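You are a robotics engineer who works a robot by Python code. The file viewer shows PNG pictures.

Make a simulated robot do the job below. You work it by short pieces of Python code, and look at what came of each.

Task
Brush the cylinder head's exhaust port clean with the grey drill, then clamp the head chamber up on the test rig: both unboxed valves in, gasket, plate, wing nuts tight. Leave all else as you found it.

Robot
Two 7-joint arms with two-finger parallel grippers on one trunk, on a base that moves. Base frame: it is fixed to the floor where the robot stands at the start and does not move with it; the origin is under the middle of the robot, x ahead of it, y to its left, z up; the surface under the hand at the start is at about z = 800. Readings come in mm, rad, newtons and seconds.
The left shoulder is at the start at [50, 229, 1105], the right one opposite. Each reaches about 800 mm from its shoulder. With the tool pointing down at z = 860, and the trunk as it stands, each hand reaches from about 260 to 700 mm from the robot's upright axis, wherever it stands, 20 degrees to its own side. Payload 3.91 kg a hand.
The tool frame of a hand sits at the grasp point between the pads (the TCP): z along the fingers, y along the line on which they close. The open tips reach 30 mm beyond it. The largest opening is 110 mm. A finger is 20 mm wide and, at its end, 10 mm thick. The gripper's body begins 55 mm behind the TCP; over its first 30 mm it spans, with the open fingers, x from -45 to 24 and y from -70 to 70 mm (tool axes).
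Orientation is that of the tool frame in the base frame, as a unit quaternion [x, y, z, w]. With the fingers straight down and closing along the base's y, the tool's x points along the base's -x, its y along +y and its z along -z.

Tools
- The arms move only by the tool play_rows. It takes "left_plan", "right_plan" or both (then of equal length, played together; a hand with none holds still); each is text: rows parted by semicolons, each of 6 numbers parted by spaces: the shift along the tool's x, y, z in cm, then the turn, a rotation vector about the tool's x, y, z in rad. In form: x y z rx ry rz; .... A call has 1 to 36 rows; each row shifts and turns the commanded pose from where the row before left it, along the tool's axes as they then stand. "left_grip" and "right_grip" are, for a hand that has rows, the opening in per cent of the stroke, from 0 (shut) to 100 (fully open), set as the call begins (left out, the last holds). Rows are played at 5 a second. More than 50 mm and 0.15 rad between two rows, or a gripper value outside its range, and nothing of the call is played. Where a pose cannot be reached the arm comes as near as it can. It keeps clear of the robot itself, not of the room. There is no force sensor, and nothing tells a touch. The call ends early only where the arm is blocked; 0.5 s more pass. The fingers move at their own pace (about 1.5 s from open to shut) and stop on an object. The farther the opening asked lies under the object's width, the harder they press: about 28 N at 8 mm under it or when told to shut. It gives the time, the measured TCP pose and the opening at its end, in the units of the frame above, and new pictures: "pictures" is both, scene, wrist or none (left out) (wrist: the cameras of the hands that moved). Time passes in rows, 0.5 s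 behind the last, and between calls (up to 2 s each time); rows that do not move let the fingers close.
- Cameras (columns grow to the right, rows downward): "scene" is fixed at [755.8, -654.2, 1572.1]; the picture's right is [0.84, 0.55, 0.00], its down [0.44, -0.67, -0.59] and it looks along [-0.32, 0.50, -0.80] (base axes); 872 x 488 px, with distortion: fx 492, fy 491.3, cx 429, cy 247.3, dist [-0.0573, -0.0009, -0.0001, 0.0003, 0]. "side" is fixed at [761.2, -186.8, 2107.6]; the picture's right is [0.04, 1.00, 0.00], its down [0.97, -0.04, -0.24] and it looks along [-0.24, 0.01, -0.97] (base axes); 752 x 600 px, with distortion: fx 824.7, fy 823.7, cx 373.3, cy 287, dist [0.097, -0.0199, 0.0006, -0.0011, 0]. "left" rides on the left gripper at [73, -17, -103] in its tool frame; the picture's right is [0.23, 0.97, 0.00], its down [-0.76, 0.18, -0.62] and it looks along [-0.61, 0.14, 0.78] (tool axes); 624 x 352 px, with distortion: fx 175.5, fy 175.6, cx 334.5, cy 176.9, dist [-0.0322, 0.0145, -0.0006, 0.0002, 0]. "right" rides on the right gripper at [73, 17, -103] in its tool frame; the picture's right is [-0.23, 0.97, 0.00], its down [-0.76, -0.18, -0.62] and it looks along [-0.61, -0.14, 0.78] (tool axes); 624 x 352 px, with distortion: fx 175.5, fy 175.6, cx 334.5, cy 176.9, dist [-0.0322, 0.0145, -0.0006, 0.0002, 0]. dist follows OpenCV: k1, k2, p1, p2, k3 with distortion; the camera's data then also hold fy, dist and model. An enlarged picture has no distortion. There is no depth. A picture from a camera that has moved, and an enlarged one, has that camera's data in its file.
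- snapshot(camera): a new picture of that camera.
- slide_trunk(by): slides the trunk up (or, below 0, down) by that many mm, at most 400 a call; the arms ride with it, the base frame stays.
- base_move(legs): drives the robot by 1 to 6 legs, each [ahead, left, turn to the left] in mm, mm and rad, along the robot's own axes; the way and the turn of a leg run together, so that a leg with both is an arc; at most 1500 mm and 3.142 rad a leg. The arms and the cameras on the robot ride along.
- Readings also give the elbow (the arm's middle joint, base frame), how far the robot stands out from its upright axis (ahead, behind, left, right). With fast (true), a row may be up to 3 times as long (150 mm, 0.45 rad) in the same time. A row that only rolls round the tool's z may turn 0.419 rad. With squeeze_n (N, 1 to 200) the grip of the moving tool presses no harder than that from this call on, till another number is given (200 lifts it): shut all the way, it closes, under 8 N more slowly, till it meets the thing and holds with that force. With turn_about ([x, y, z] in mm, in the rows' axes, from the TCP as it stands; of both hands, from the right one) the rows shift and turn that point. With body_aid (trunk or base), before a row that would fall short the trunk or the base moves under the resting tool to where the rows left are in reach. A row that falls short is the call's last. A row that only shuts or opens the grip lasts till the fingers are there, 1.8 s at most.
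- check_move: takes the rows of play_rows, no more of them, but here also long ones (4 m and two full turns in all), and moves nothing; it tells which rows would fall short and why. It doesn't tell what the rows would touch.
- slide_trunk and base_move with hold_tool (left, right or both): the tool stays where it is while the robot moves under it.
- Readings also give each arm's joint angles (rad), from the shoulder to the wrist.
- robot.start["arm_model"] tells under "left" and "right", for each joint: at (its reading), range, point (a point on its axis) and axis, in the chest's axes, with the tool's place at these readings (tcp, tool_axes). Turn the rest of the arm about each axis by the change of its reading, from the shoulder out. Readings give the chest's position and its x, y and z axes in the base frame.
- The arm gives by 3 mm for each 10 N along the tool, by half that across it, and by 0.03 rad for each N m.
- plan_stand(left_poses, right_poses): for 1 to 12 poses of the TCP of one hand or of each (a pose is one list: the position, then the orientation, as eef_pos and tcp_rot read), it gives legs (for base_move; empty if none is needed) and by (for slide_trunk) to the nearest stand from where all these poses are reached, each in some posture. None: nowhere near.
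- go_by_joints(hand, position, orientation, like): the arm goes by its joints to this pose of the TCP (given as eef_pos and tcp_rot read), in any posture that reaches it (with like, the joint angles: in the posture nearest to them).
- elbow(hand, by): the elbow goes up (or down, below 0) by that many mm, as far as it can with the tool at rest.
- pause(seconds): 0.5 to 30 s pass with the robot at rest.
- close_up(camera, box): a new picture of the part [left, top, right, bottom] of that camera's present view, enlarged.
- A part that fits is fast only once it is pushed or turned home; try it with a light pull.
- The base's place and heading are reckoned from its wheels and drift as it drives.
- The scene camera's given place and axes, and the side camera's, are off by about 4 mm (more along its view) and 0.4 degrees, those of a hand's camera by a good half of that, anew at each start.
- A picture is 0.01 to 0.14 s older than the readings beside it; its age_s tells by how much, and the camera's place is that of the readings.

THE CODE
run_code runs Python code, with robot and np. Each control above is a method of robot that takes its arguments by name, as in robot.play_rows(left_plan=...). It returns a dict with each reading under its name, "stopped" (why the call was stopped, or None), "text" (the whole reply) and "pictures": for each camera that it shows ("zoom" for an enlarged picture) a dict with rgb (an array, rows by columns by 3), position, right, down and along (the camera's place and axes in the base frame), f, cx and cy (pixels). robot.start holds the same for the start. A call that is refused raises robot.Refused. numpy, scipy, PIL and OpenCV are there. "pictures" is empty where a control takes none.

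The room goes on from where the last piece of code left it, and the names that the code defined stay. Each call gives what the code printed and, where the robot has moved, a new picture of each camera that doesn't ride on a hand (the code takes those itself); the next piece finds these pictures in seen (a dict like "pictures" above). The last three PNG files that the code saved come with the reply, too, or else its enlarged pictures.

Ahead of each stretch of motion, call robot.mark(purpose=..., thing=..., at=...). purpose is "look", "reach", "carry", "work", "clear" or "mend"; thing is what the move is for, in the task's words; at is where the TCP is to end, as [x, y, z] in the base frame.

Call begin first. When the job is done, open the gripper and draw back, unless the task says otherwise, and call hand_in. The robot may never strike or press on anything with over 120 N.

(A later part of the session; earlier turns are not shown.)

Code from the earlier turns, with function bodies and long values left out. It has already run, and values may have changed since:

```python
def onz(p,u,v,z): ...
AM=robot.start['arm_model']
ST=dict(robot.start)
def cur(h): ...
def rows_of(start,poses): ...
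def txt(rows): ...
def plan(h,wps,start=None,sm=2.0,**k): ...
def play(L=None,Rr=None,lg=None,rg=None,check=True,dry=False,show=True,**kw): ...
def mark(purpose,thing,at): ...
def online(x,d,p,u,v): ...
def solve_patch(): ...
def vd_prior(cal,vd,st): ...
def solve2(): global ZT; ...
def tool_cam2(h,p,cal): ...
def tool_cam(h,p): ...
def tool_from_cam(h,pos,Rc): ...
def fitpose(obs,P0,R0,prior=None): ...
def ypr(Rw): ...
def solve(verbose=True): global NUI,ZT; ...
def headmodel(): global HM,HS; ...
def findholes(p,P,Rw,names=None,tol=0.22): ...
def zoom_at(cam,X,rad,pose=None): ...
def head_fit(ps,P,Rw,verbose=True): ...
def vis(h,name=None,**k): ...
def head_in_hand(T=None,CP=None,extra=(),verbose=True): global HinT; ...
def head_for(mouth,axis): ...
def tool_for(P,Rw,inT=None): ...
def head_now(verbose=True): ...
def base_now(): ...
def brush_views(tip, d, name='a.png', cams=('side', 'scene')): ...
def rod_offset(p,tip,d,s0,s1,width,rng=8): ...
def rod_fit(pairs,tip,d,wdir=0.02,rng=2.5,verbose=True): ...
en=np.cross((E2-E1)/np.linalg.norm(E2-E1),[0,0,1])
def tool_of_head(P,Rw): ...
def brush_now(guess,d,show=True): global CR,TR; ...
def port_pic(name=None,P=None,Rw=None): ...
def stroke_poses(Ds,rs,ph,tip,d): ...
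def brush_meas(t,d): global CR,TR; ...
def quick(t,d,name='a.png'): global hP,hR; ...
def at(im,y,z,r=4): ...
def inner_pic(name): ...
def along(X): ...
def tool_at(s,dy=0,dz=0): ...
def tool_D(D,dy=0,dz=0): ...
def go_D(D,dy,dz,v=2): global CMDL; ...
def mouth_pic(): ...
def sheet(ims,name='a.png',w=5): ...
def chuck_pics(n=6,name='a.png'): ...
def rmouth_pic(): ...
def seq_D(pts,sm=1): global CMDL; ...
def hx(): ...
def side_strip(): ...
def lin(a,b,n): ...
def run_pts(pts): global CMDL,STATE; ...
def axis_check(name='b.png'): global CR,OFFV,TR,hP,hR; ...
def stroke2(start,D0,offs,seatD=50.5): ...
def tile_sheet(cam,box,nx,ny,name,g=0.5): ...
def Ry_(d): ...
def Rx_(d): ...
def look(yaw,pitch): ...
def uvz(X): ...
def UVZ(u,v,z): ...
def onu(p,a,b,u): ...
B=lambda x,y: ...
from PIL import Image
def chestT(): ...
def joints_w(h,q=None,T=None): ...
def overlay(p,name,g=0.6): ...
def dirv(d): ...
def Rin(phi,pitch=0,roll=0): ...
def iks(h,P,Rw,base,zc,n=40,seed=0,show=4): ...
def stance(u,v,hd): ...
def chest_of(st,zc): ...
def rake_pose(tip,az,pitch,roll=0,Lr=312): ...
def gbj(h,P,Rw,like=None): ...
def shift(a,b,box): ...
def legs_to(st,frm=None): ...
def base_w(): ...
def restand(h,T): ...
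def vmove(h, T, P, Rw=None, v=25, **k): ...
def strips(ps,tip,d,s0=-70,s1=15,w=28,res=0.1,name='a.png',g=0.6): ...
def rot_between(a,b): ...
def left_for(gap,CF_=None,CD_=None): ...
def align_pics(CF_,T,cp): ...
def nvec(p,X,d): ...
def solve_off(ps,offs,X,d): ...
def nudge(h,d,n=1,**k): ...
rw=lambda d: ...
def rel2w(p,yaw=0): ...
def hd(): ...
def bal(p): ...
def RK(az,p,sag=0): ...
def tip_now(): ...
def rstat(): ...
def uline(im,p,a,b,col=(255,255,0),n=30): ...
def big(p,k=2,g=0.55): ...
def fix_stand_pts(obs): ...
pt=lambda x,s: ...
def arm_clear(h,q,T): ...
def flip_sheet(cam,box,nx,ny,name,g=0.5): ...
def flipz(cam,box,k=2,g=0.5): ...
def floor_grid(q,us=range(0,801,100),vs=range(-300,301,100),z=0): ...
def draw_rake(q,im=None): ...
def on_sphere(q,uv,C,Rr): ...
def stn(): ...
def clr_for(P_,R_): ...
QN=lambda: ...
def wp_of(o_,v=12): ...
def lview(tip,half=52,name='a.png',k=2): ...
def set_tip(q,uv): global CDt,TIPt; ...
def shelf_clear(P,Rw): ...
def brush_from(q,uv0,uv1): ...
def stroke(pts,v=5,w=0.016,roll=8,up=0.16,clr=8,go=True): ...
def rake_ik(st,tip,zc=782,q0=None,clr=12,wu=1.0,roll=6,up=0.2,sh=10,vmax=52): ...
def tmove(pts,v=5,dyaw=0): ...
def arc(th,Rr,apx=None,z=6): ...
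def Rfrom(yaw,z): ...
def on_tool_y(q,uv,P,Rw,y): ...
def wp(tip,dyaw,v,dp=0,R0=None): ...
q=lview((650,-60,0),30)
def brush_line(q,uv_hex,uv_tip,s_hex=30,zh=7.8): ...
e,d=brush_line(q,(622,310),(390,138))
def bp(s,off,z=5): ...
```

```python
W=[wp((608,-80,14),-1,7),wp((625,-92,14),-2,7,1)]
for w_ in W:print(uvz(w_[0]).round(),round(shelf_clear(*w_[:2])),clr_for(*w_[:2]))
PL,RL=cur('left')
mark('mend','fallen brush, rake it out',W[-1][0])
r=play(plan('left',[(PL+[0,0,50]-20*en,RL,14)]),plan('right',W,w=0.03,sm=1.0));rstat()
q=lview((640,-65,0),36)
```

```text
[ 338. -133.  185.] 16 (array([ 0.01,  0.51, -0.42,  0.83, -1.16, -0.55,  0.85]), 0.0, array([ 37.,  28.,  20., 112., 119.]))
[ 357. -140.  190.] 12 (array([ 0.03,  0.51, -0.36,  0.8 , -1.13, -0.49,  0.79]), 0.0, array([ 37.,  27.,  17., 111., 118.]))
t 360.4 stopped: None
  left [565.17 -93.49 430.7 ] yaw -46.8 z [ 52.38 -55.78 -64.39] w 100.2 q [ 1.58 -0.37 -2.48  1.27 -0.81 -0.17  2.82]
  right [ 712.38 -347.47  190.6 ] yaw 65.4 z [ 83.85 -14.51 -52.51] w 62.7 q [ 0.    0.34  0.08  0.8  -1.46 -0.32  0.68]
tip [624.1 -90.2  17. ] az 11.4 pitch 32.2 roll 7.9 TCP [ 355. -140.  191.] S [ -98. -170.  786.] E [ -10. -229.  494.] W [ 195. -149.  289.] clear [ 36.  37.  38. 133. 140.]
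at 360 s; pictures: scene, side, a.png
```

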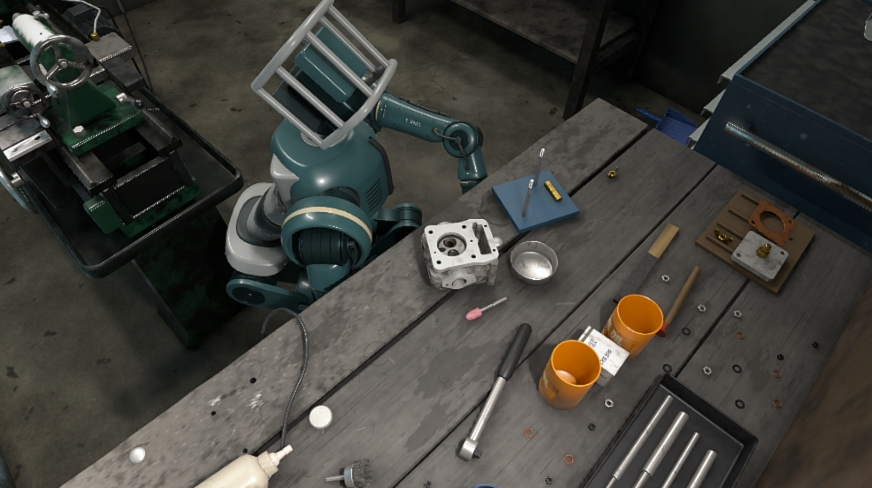

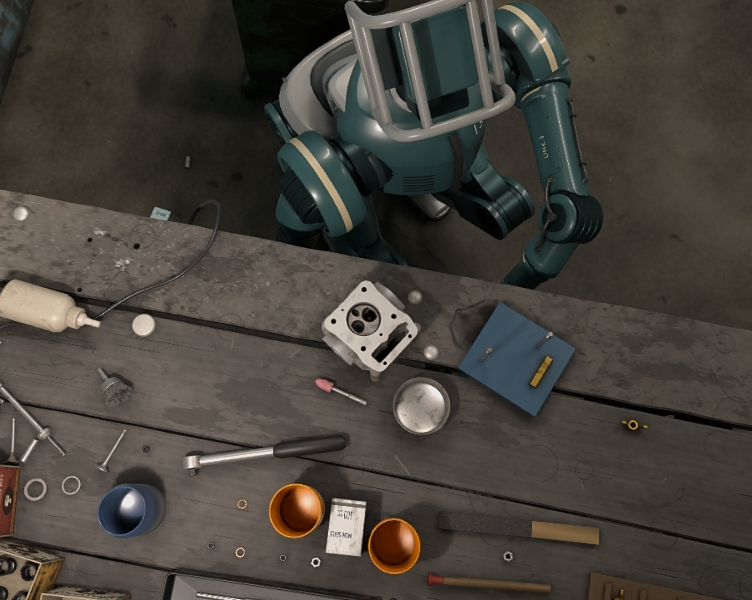

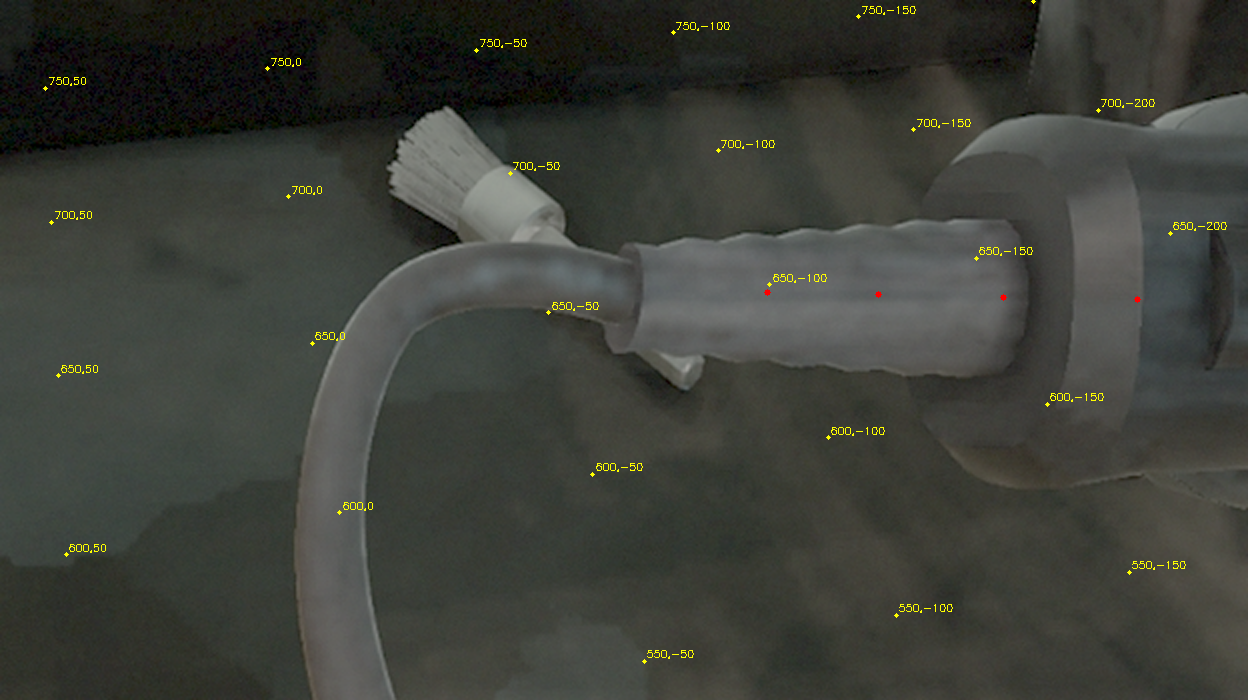

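```python
W=[wp(bp(28,17,8),2,7,0)]
for w_ in W:print(uvz(w_[0]).round(),round(shelf_clear(*w_[:2])),clr_for(*w_[:2]))
PL,RL=cur('left')
mark('mend','fallen brush, rake it out',W[-1][0])
r=play(plan('left',[(PL+[0,0,55],RL,14)]),plan('right',W,w=0.03,sm=1.0));rstat()
q=lview((640,-65,0),36)
```

```text
[ 385. -133.  182.] 14 (array([ 0.23,  0.54, -0.68,  0.53, -1.22, -0.47,  1.12]), 0.0, array([ 36.,  16.,  -2., 103., 110.]))
t 362.8 stopped: None
  left [554.18 -97.13 477.7 ] yaw -47.7 z [ 50.08 -56.68 -65.41] w 100.2 q [ 1.73 -0.33 -2.4   1.42 -0.52 -0.13  2.57]
  right [ 744.58 -347.25  182.1 ] yaw 67.7 z [ 83.8  -12.28 -53.17] w 62.7 q [ 0.18  0.41 -0.1   0.54 -1.67 -0.32  1.02]
tip [652.6 -76.    6.2] az 13.0 pitch 32.7 roll 7.5 TCP [ 386. -132.  182.] S [-100. -169.  786.] E [  34. -205.  508.] W [ 224. -145.  283.] clear [ 38.  27.  17. 117. 124.]
at 363 s; pictures: scene, side, a.png
```

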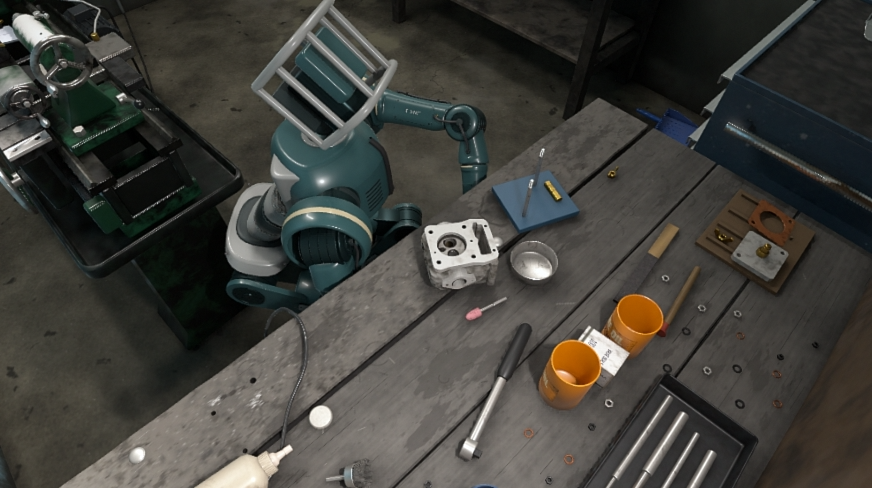

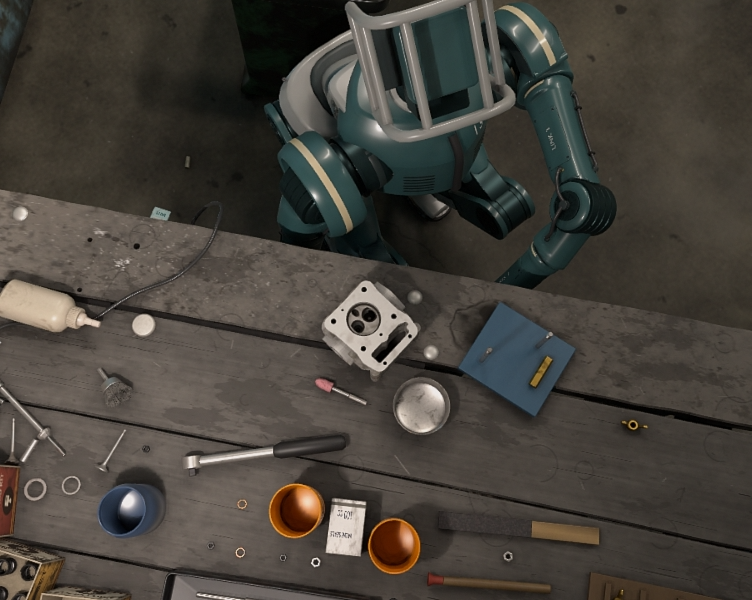

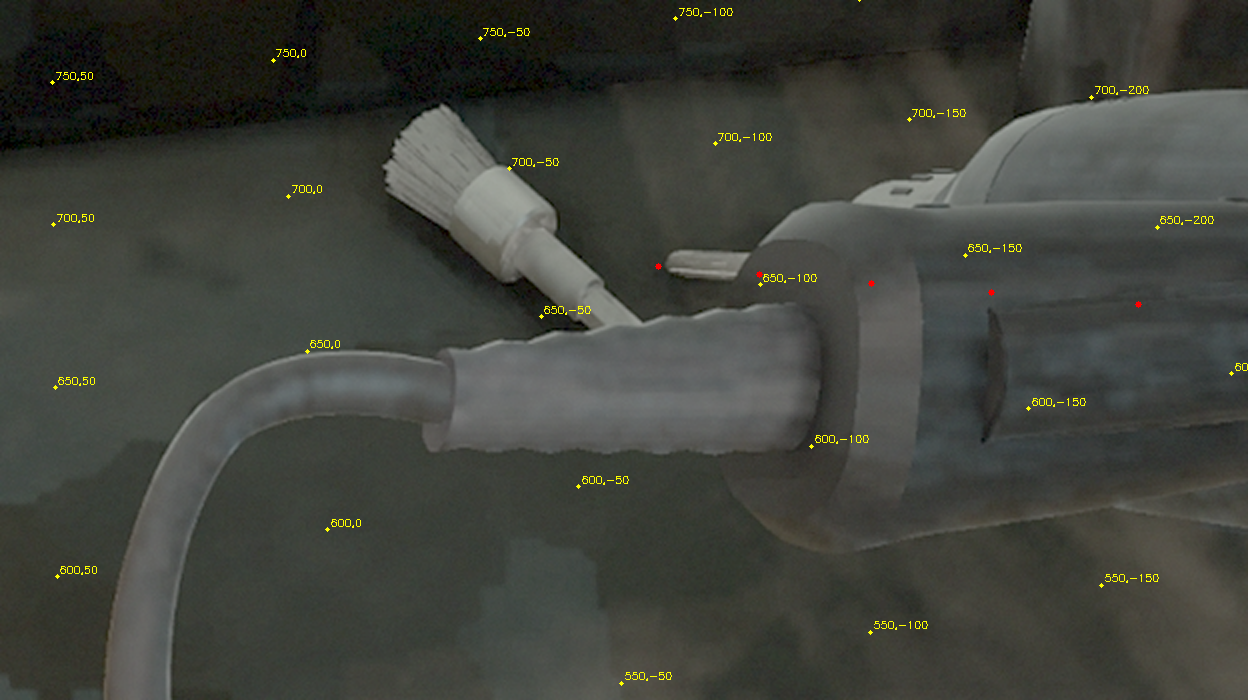

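```python
set_tip(q,(674,263));APX=np.array([438.,-179.])
W=[wp(arc(th,240,z=6),dy,7,0) for th,dy in[(29,2.5),(36,7),(43,11)]]
for w_ in W:print(uvz(w_[0]).round(),round(shelf_clear(*w_[:2])),clr_for(*w_[:2]))
mark('mend','fallen brush, rake it out',W[-1][0])
r=play(None,plan('right',W,w=0.03,sm=1.5));rstat()
q=lview((625,0,0),40)
```

```text
tip [653.18 -79.57   6.  ] in tool [-30.2    9.51 322.45]
[ 384. -127.  182.] 16 (array([ 0.25,  0.55, -0.75,  0.53, -1.2 , -0.46,  1.14]), 0.0, array([ 38.,  16.,  -4., 101., 108.]))
[ 374. -123.  182.] 16 (array([ 0.21,  0.59, -0.78,  0.6 , -1.26, -0.46,  1.19]), 0.0, array([ 38.,  16.,  -4.,  98., 105.]))
[ 362. -118.  182.] 16 (array([ 0.17,  0.62, -0.79,  0.67, -1.32, -0.46,  1.22]), 0.0, array([ 38.,  17.,  -3.,  96., 103.]))
t 365.0 stopped: None
  left [554.48 -97.23 478.  ] yaw -47.7 z [ 50.09 -56.74 -65.35] w 100.2 q [ 1.73 -0.33 -2.4   1.42 -0.52 -0.13  2.57]
  right [ 724.61 -328.62  182.8 ] yaw 78.2 z [ 84.77   3.75 -52.91] w 62.7 q [ 0.07  0.48 -0.26  0.68 -1.78 -0.29  1.21]
tip [615.4 -16.3   7.6] az 23.0 pitch 32.6 roll 7.7 TCP [ 363. -119.  183.] S [-100. -169.  786.] E [  24. -239.  510.] W [ 205. -161.  283.] clear [ 38.  30.  19. 115. 122.]
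at 365 s; pictures: scene, side, a.png
```

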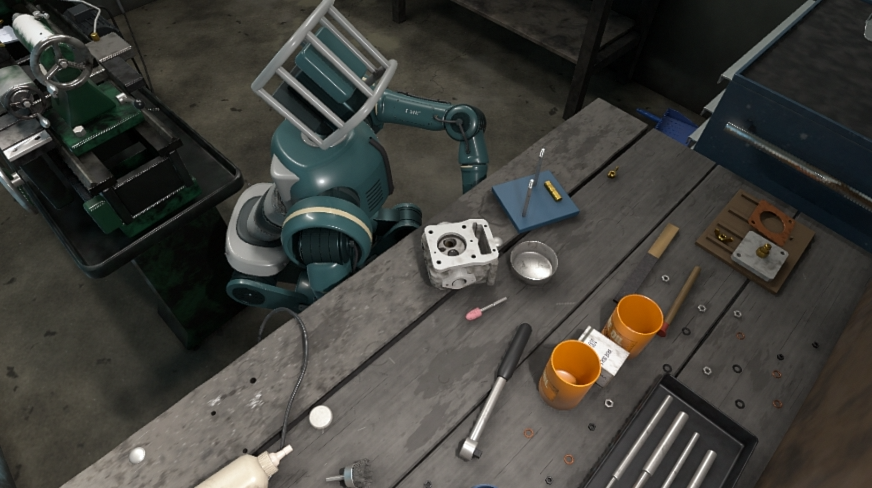

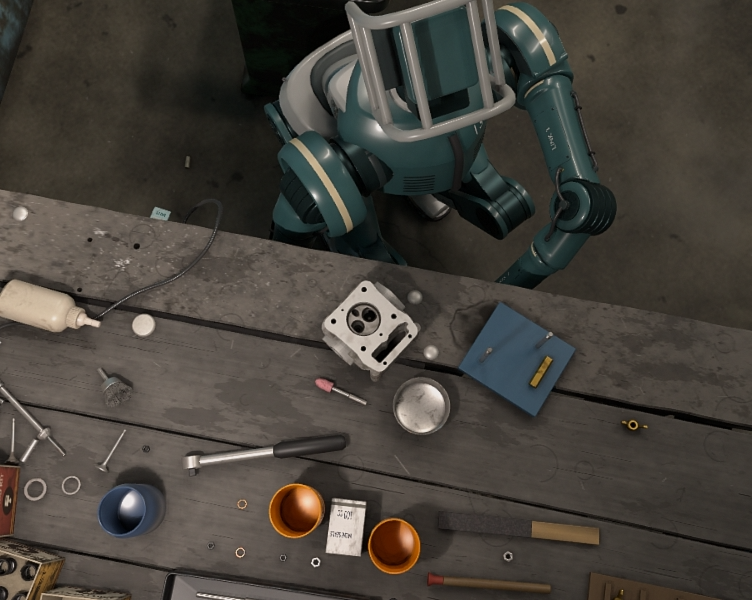

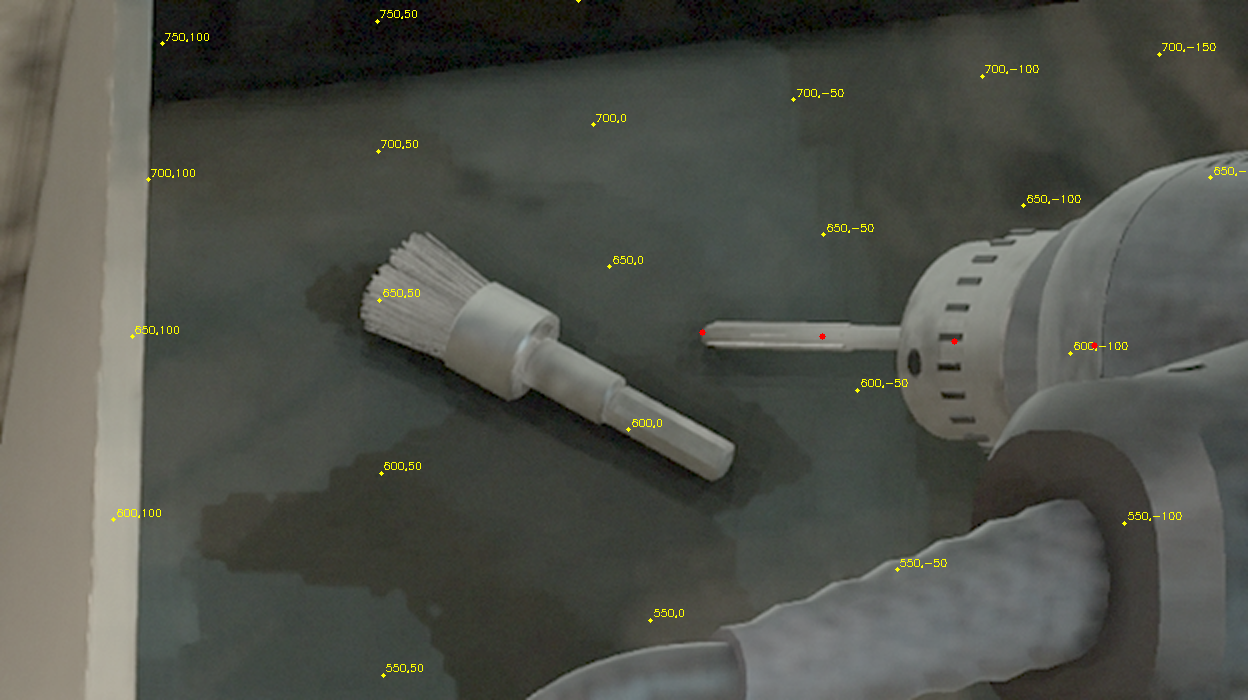

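```python
e,d=brush_line(q,(613,402),(385,280));print(uvz(onz(q,723,462,7)))
set_tip(q,(708,334))
for s in(60,70,80):
    for dy,dp in((1,0),(4,1),(7,1)):
        w_=wp(bp(s,18),dy,6,dp);print(s,dy,dp,np.round(bp(s,18)),uvz(w_[0]).round(),round(shelf_clear(*w_[:2])),clr_for(*w_[:2]))
```

```text
hex/neck [599.4   4.4   7.8] tip [643.4  50.3  10. ] L 63.5 th 46.2 end [578.6 -17.2] apex [ 433. -169.]
[578.59 -16.6    7.  ]
tip [615.5  -17.65   7.02] in tool [-28.85   9.97 322.56]
60 1 0 [633.  14.   5.] [382. -92. 181.] 14 (array([ 0.33,  0.55, -0.96,  0.46, -1.39, -0.44,  1.39]), 0.0, array([ 38.,  12., -10.,  99., 106.]))
60 4 1 [633.  14.   5.] [ 391. -103.  186.] 20 (array([ 0.36,  0.6 , -1.11,  0.46, -1.43, -0.42,  1.54]), 0.0, array([ 38.,   8., -17.,  93., 100.]))
60 7 1 [633.  14.   5.] [ 397. -116.  186.] 18 (array([ 0.41,  0.59, -1.34,  0.33, -1.56, -0.45,  1.86]), 0.0, array([ 38.,   6., -20.,  93., 100.]))
70 1 0 [640.  21.   5.] [389. -84. 181.] 14 (array([ 0.38,  0.51, -1.03,  0.37, -1.43, -0.43,  1.48]), 0.0, array([ 38.,  11., -11.,  99., 106.]))
70 4 1 [640.  21.   5.] [398. -96. 186.] 20 (array([ 0.41,  0.56, -1.21,  0.36, -1.44, -0.42,  1.64]), 0.0, array([ 38.,   7., -18.,  95., 102.]))
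70 7 1 [640.  21.   5.] [ 404. -109.  186.] 20 (array([ 0.44,  0.49, -1.12,  0.13, -1.99, -0.43,  2.08]), 0.9, array([ 38.,   9., -14.,  98., 105.]))
80 1 0 [647.  28.   5.] [396. -77. 181.] 14 (array([ 0.47,  0.42, -1.26,  0.15, -1.46, -0.43,  1.73]), 0.1, array([ 38.,  10., -11., 100., 107.]))
80 4 1 [647.  28.   5.] [405. -89. 186.] 20 (array([ 0.48,  0.46, -1.35,  0.15, -1.56, -0.41,  1.89]), 0.1, array([ 38.,   8., -15.,  98., 105.]))
80 7 1 [647.  28.   5.] [ 411. -101.  186.] 20 (array([ 0.44,  0.48, -0.95,  0.13, -2.18, -0.4 ,  2.09]), 4.9, array([ 38.,   9., -14.,  97., 104.]))
at 365 s; pictures: none, as the robot has not moved
```

```python
W=[wp((612,-12,22),1,8),wp((598,18,24),6,10),wp((592,36,20),8,9),wp((592,38,7),8.5,7)]
for w_ in W:print(uvz(w_[0]).round(),round(shelf_clear(*w_[:2])),clr_for(*w_[:2]))
mark('mend','fallen brush, rake it out',W[-1][0])
r=play(None,plan('right',W,w=0.04,sm=1.0));rstat()
q=lview((605,10,0),40)
```

```text
[ 361. -117.  198.] 28 (array([ 0.07,  0.64, -0.6 ,  0.81, -1.29, -0.41,  1.04]), 0.0, array([ 38.,  20.,   2.,  94., 101.]))
[ 357. -109.  200.] 29 (array([ 0.12,  0.7 , -0.8 ,  0.82, -1.32, -0.44,  1.18]), 0.0, array([38., 13., -9., 85., 92.]))
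[356. -99. 196.] 29 (array([ 0.16,  0.7 , -0.88,  0.79, -1.37, -0.44,  1.26]), 0.0, array([ 38.,  12., -11.,  86.,  93.]))
[357. -99. 183.] 16 (array([ 0.26,  0.67, -1.08,  0.65, -1.4 , -0.49,  1.44]), 0.0, array([ 38.,  10., -15.,  89.,  96.]))
t 367.7 stopped: None
  left [554.48 -97.33 478.  ] yaw -47.6 z [ 50.3  -56.57 -65.35] w 100.2 q [ 1.73 -0.33 -2.4   1.42 -0.52 -0.13  2.57]
  right [ 720.03 -306.54  183.5 ] yaw 87.0 z [ 82.81  16.6  -53.54] w 62.7 q [ 0.09  0.56 -0.48  0.69 -1.91 -0.31  1.44]
tip [586.5  39.8   5.8] az 31.6 pitch 33.1 roll 7.8 TCP [353. -98. 183.] S [-100. -169.  786.] E [  40. -249.  520.] W [ 206. -165.  284.] clear [ 38.  24.   9. 105. 112.]
at 368 s; pictures: scene, side, a.png
```

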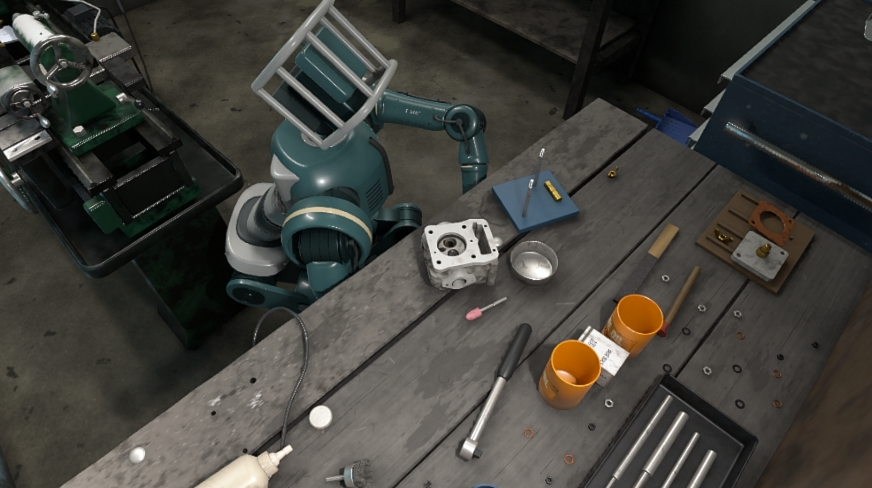

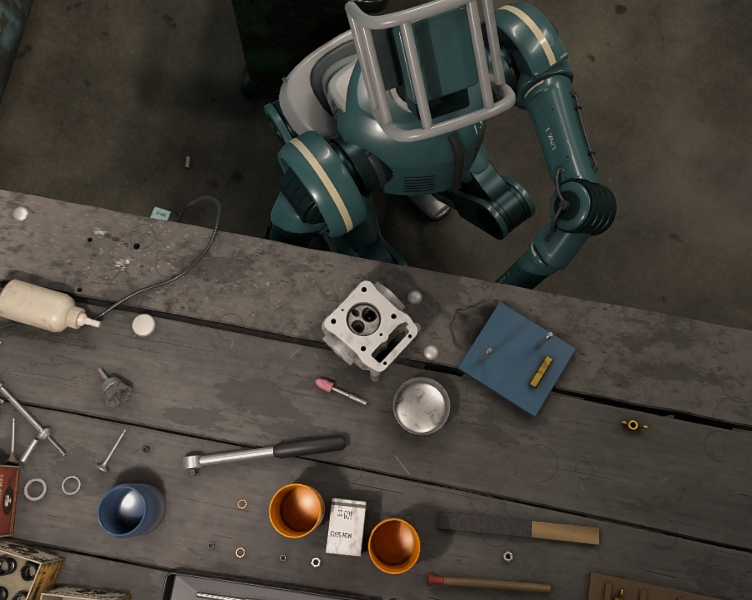

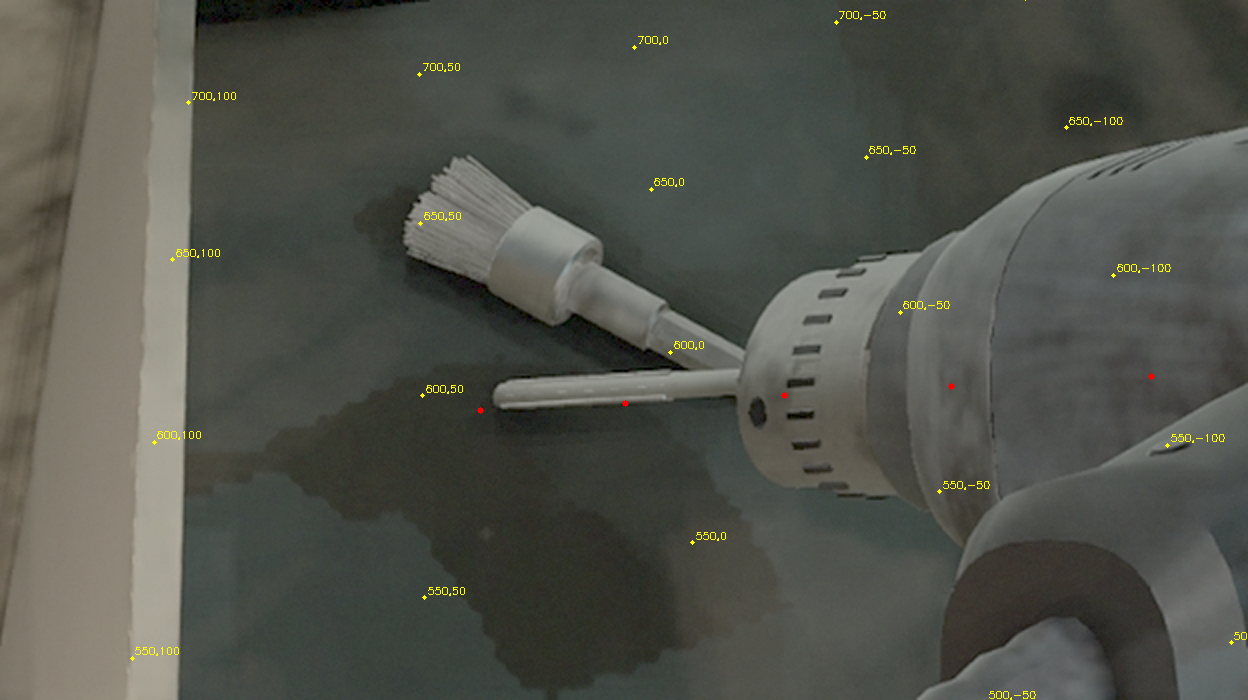

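```python
set_tip(q,(501,393))
t0=tip_now()
W=[wp((591.5,t0[1]-41,6.5),-7,50),wp((591.5,t0[1]-82,6.5),-14,50)]
for w_ in W:print(uvz(w_[0]).round(),round(shelf_clear(*w_[:2])),clr_for(*w_[:2]))
mark('mend','fallen brush, rake it out',W[-1][0])
rows=rows_of(cur('right'),[w_[:2] for w_ in W]);print(np.round(rows,3))
r=play(None,rows);rstat()
q=lview((625,-10,0),50)
```

```text
tip [589.39  35.84   6.52] in tool [-24.23   8.15 322.99]
[ 341. -109.  183.] 17 (array([ 0.09,  0.63, -0.73,  0.79, -1.27, -0.47,  1.1 ]), 0.0, array([ 38.,  20.,   2.,  96., 103.]))
[ 330. -119.  183.] 17 (array([ 0.04,  0.6 , -0.65,  0.86, -1.09, -0.56,  0.92]), 0.0, array([ 38.,  24.,   9., 100., 107.]))
[[ 0.62  0.78 -1.35  0.01  0.1   0.07]
 [ 0.69  0.62 -1.11  0.01  0.1   0.07]]
t 369.7 stopped: None
  left [554.28 -97.33 478.  ] yaw -47.6 z [ 50.3  -56.57 -65.35] w 100.2 q [ 1.72 -0.33 -2.4   1.41 -0.52 -0.13  2.57]
  right [ 694.09 -322.63  181.  ] yaw 72.8 z [ 84.49  -3.6  -53.38] w 62.7 q [-0.04  0.33  0.03  0.83 -1.66 -0.27  0.84]
tip [593.2 -45.6   4.6] az 16.8 pitch 32.8 roll 8.0 TCP [ 332. -120.  181.] S [-100. -167.  788.] E [ -22. -233.  494.] W [ 173. -146.  282.] clear [ 38.  40.  43. 134. 141.]
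at 370 s; pictures: scene, side, a.png
```

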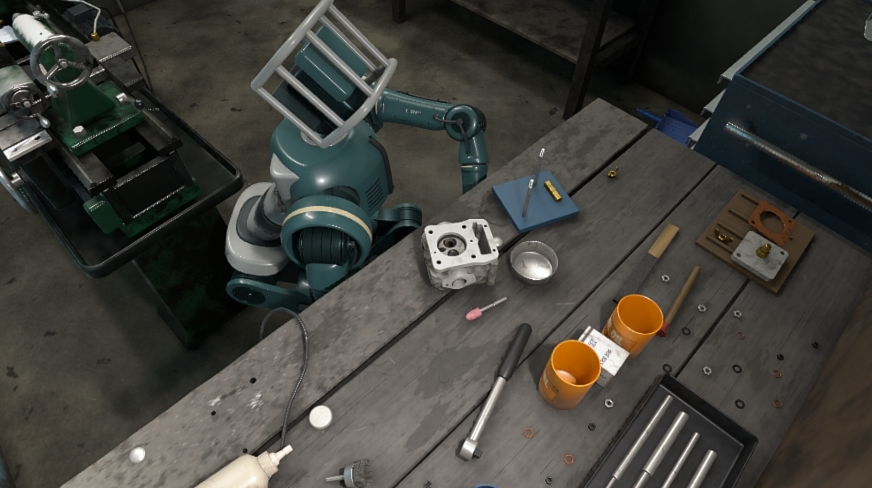

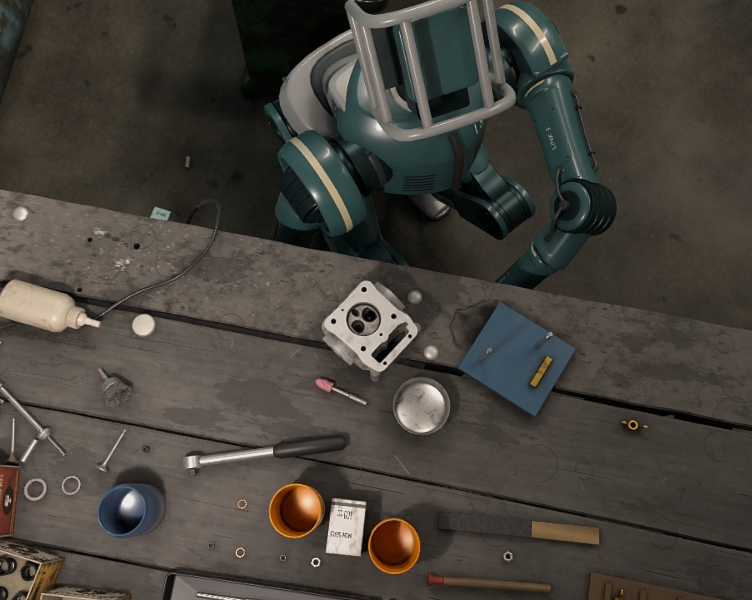

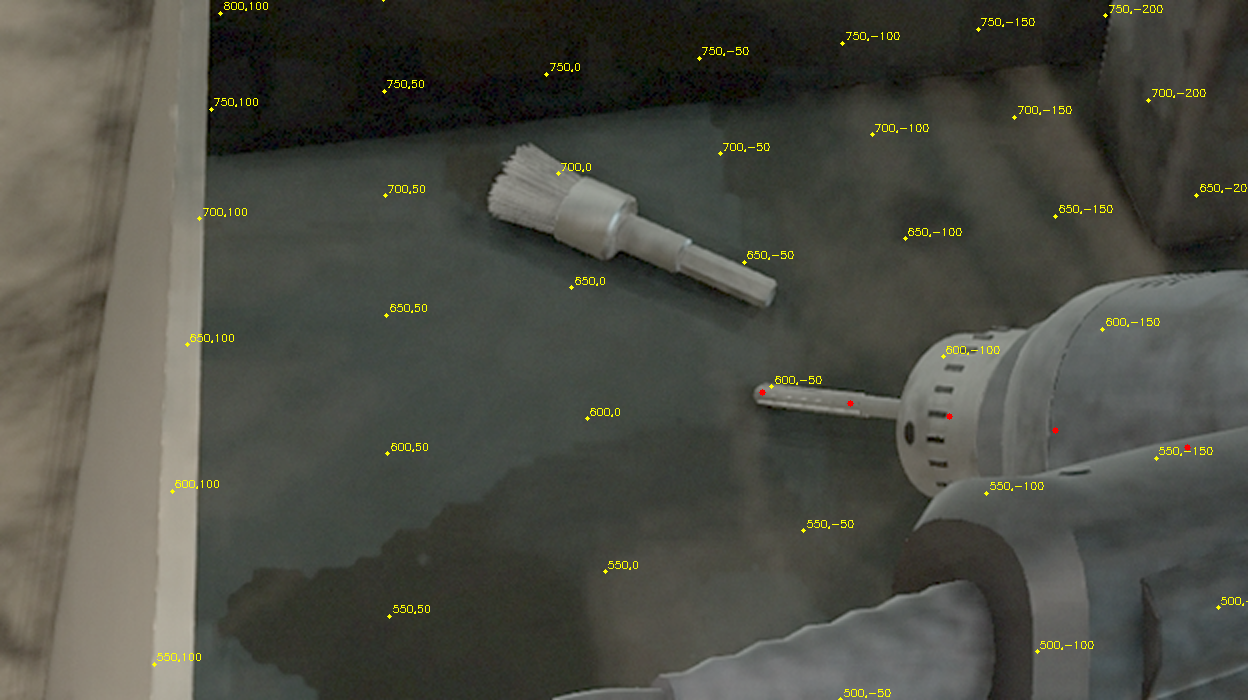

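```python
q=lview((650,-25,0),28)
Image.fromarray(q['rgb']).save('b.png')
```

```text
at 370 s; pictures: a.png, b.png
```

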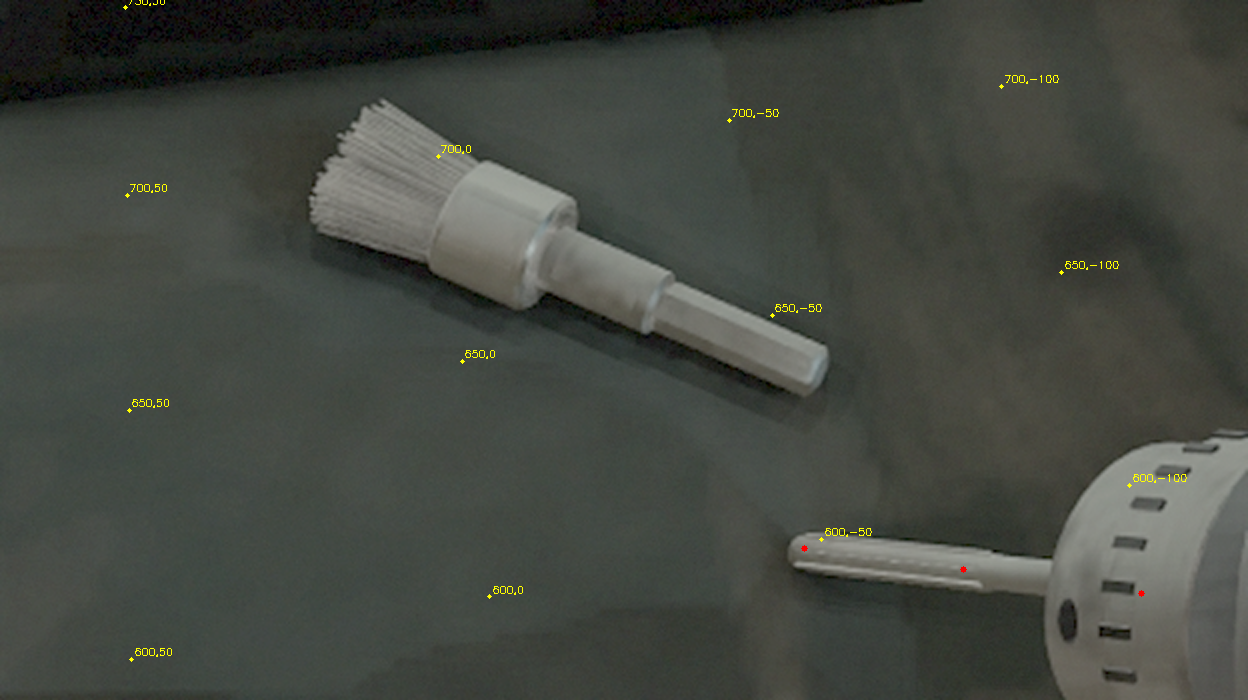

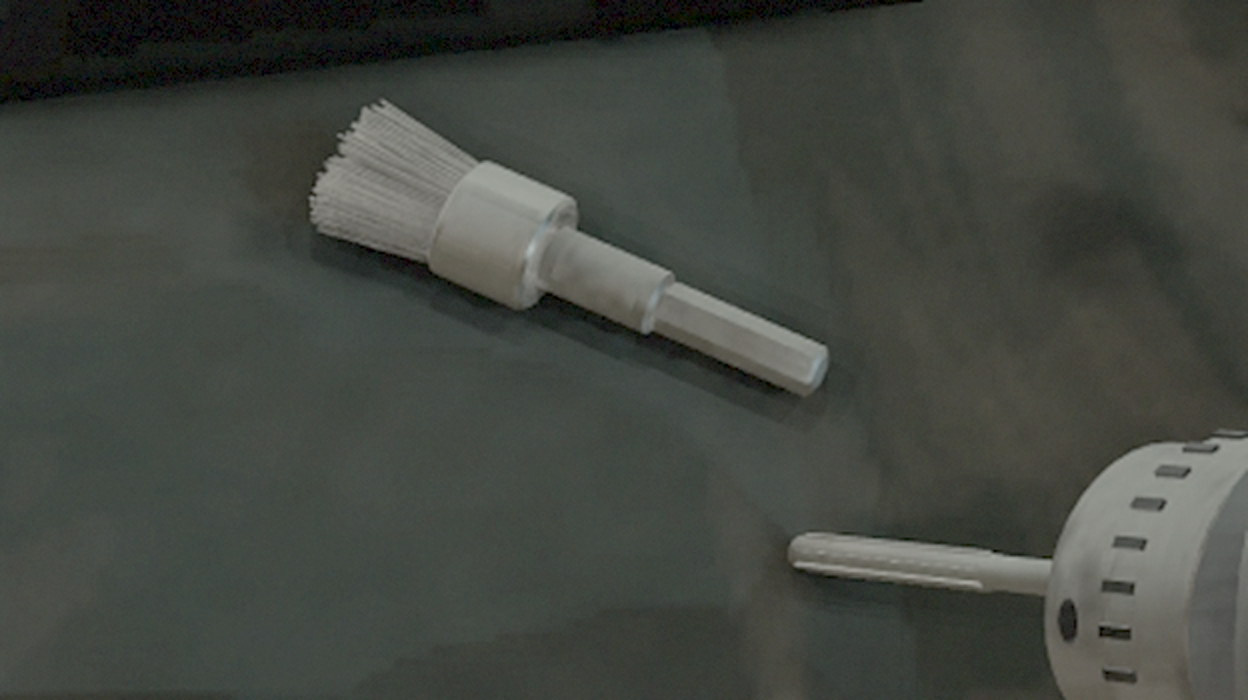

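```python
e,d=brush_line(q,(660,304),(345,165));print(uvz(onz(q,815,372,7)))
set_tip(q,(798,550))
for s in(20,30,40):
    for dy,dp in((0,1),(-2,1),(-2,2)):
        w_=wp(bp(s,14),dy,6,dp);print(s,dy,dp,np.round(bp(s,14)),uvz(w_[0]).round(),round(shelf_clear(*w_[:2])),clr_for(*w_[:2]))
```

```text
hex/neck [646.4 -29.9   7.8] tip [687.   17.5  10. ] L 62.4 th 49.4 end [626.9 -52.6] apex [ 490. -212.]
[626.89 -52.3    7.  ]
tip [592.98 -44.47   4.81] in tool [-25.38   8.15 322.9 ]
20 0 1 [651. -47.   5.] [ 392. -121.  186.] 21 (array([ 0.28,  0.57, -0.8 ,  0.51, -1.27, -0.4 ,  1.23]), 0.0, array([ 38.,  13., -10.,  96., 103.]))
20 -2 1 [651. -47.   5.] [ 390. -112.  186.] 21 (array([ 0.26,  0.53, -0.67,  0.53, -1.24, -0.4 ,  1.08]), 0.0, array([ 38.,  16.,  -4., 100., 107.]))
20 -2 2 [651. -47.   5.] [ 393. -111.  191.] 27 (array([ 0.22,  0.53, -0.51,  0.58, -1.22, -0.35,  0.93]), 0.0, array([ 38.,  18.,  -1., 102., 109.]))
30 0 1 [657. -39.   5.] [ 399. -113.  186.] 21 (array([ 0.34,  0.55, -0.89,  0.43, -1.28, -0.4 ,  1.3 ]), 0.0, array([ 38.,  11., -13.,  96., 103.]))
30 -2 1 [657. -39.   5.] [ 396. -104.  186.] 21 (array([ 0.32,  0.52, -0.74,  0.45, -1.25, -0.4 ,  1.15]), 0.0, array([ 38.,  14.,  -8.,  99., 106.]))
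30 -2 2 [657. -39.   5.] [ 399. -103.  191.] 27 (array([ 0.3 ,  0.53, -0.68,  0.51, -1.17, -0.37,  1.01]), 0.0, array([ 38.,  14.,  -8.,  98., 105.]))
40 0 1 [664. -31.   5.] [ 405. -106.  186.] 21 (array([ 0.4 ,  0.51, -0.93,  0.32, -1.36, -0.38,  1.41]), 0.0, array([ 38.,  10., -14.,  97., 104.]))
40 -2 1 [664. -31.   5.] [403. -96. 186.] 21 (array([ 0.38,  0.48, -0.8 ,  0.35, -1.31, -0.39,  1.25]), 0.0, array([ 38.,  12., -10.,  99., 106.]))
40 -2 2 [664. -31.   5.] [406. -96. 191.] 27 (array([ 0.35,  0.51, -0.72,  0.43, -1.21, -0.36,  1.08]), 0.0, array([ 38.,  12., -11.,  98., 105.]))
at 370 s; pictures: none, as the robot has not moved
```

```python
APX=np.array([490.,-212.])
W=[wp((612,-46,23),-1,14,0.5),wp((*arc(45.5,243)[:2],21),-2,14,1.5),wp(arc(45.5,243,z=6.5),-2,7,1.5)]
W+=[wp(arc(th,243,z=6.5),dy,v,1.5) for th,dy,v in[(49,0,4.5),(52,2,7),(56,4.5,10),(61,7.5,13),(67,11,17),(75,15,21)]]
for w_ in W:print(uvz(w_[0]).round(),round(shelf_clear(*w_[:2])),clr_for(*w_[:2]))
mark('mend','fallen brush, rake it out',W[-1][0])
r=play(None,plan('right',W,w=0.06,sm=1.0));rstat()
q=lview((500,20,0),75)
```

```text
[ 351. -116.  202.] 36 (array([ 0.01,  0.57, -0.43,  0.91, -1.06, -0.47,  0.73]), 0.0, array([ 38.,  26.,  14., 103., 110.]))
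[ 401. -103.  204.] 40 (array([ 0.19,  0.49, -0.3 ,  0.65, -1.19, -0.31,  0.7 ]), 0.0, array([ 38.,  22.,   6., 106., 113.]))
[ 401. -103.  190.] 26 (array([ 0.31,  0.52, -0.67,  0.47, -1.25, -0.37,  1.08]), 0.0, array([ 38.,  14.,  -8.,  99., 106.]))
[ 393. -102.  190.] 26 (array([ 0.26,  0.54, -0.66,  0.55, -1.24, -0.37,  1.04]), 0.0, array([ 38.,  15.,  -6.,  99., 106.]))
[ 385. -103.  190.] 26 (array([ 0.23,  0.56, -0.66,  0.61, -1.25, -0.37,  1.05]), 0.0, array([ 38.,  16.,  -5.,  98., 105.]))
[ 376. -104.  190.] 26 (array([ 0.19,  0.6 , -0.68,  0.67, -1.26, -0.38,  1.07]), 0.0, array([ 38.,  16.,  -4.,  96., 103.]))
[ 363. -106.  190.] 26 (array([ 0.13,  0.62, -0.65,  0.74, -1.34, -0.37,  1.09]), 0.0, array([ 38.,  18.,  -1.,  95., 102.]))
[ 347. -110.  190.] 26 (array([ 0.08,  0.66, -0.69,  0.81, -1.38, -0.39,  1.15]), 0.0, array([38., 17., -1., 90., 97.]))
[ 324. -115.  190.] 14 (array([ 0.01,  0.7 , -0.71,  0.9 , -1.45, -0.41,  1.21]), 0.0, array([38., 17., -1., 83., 90.]))
t 370.5 stopped: stopped in row 1 (right hand): the arm was blocked (arm near the robot's body); the commanded pose is now the measured one
  left [554.18 -97.53 477.2 ] yaw -47.8 z [ 49.98 -56.6  -65.56] w 100.2 q [ 1.71 -0.33 -2.4   1.41 -0.52 -0.13  2.56]
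  right [ 694.59 -322.53  179.6 ] yaw 72.6 z [ 84.82  -3.65 -52.84] w 62.7 q [-0.03  0.34 -0.    0.8  -1.7  -0.29  0.92]
clock: 370.5
left_eef_pos: [551.7, -96.3, 477.2]
left_tcp_rot: [0.367, 0.832, -0.175, 0.376]
left_gripper_width: 100.2
left_joint angles: [1.712, -0.332, -2.4, 1.41, -0.52, -0.131, 2.564]
left_elbow: [321.5, 171.6, 815.0]
right_eef_pos: [691.3, -321.8, 179.6]
right_tcp_rot: [-0.558, 0.673, -0.327, 0.359]
right_gripper_width: 62.7
right_joint angles: [-0.028, 0.342, -0.002, 0.799, -1.703, -0.295, 0.922]
right_elbow: [322.8, -351.8, 498.5]
right joints allow a turn about the tool's z of: [2.094, -0.524]
trunk travel left (down, up): [-8.0, 495.0]
robot x, y, heading: [97.4, -105.3, 0.556]
stands out: [457.0, 295.0, 295.0, 539.0]
chest position: [97.0, -102.3, 789.6]
chest axes: [[0.8477, 0.5304, -0.0008], [-0.5304, 0.8477, 0.0009], [0.0012, -0.0004, 1.0]]
stopped in row 1 (right hand): the arm was blocked (arm near the robot's body); the commanded pose is now the measured one
tip [594.6 -44.2   5.1] az 17.0 pitch 32.4 roll 8.0 TCP [ 332. -119.  180.] S [ -99. -167.  789.] E [ -17. -231.  497.] W [ 173. -146.  280.] clear [ 37.  38.  40. 131. 138.]
at 371 s; pictures: scene, side, a.png
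```

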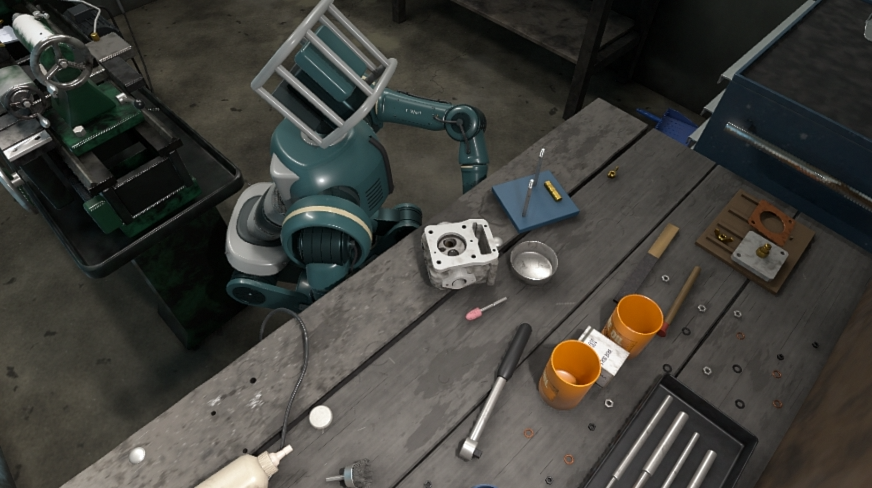

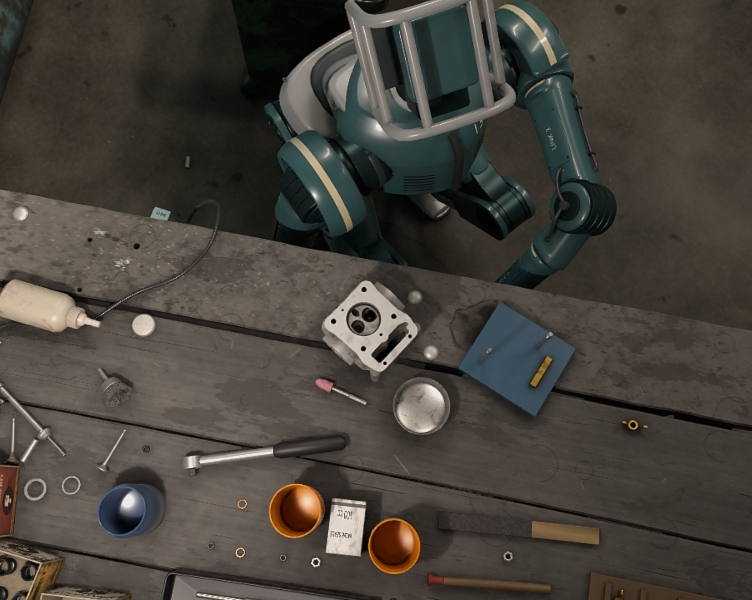

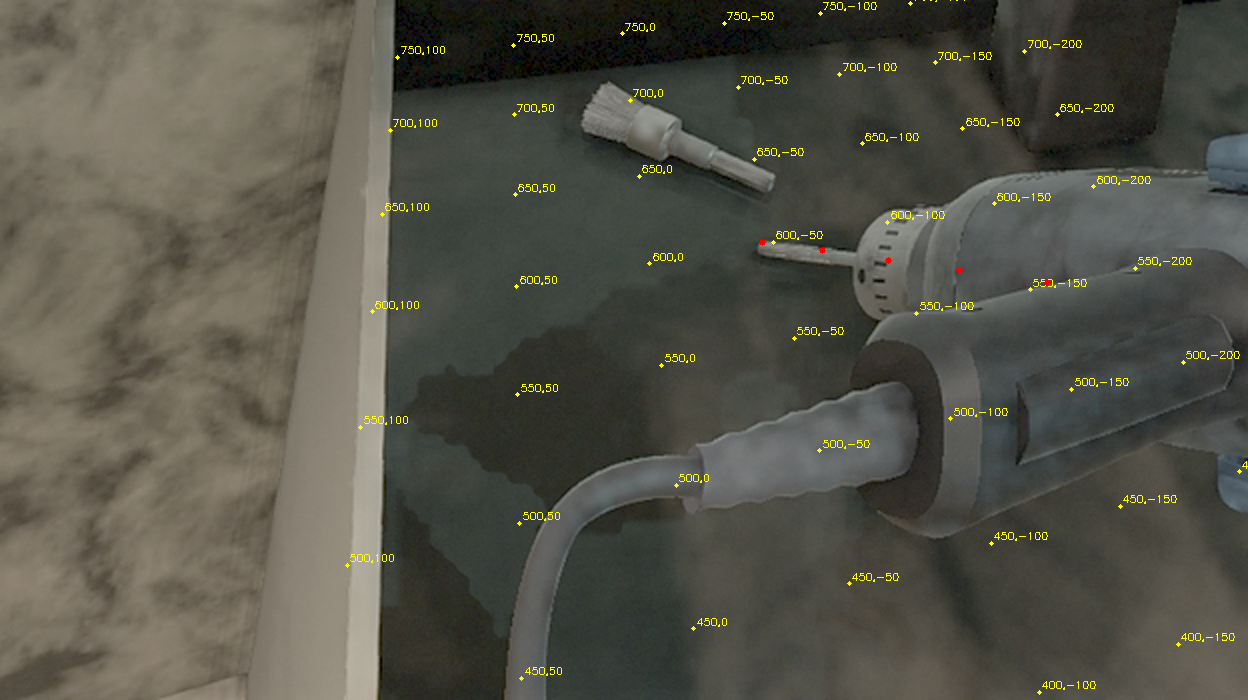

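```python
q=lview((650,-25,0),28)
print(uvz(on_sphere(q,(800,562),cur('right')[0],324.)))
W[0]=wp((615,-44,24),0,10,0.5)
W[1:]=[wp((*arc(45.5,243)[:2],21),-2,14,1.5),wp(arc(45.5,243,z=6.5),-2,7,1.5)]+[wp(arc(th,243,z=6.5),dy,v,1.5) for th,dy,v in[(49,0,4.5),(52,2,7),(56,4.5,10),(61,7.5,13),(67,11,17),(75,15,21)]]
rows=plan('right',W,w=0.06,sm=1.0)
print(robot.check_move(right_plan=txt(rows))['text'])
```

```text
[593.29 -45.09   2.83]
every row is in reach
at 371 s; pictures: scene, side, a.png
```

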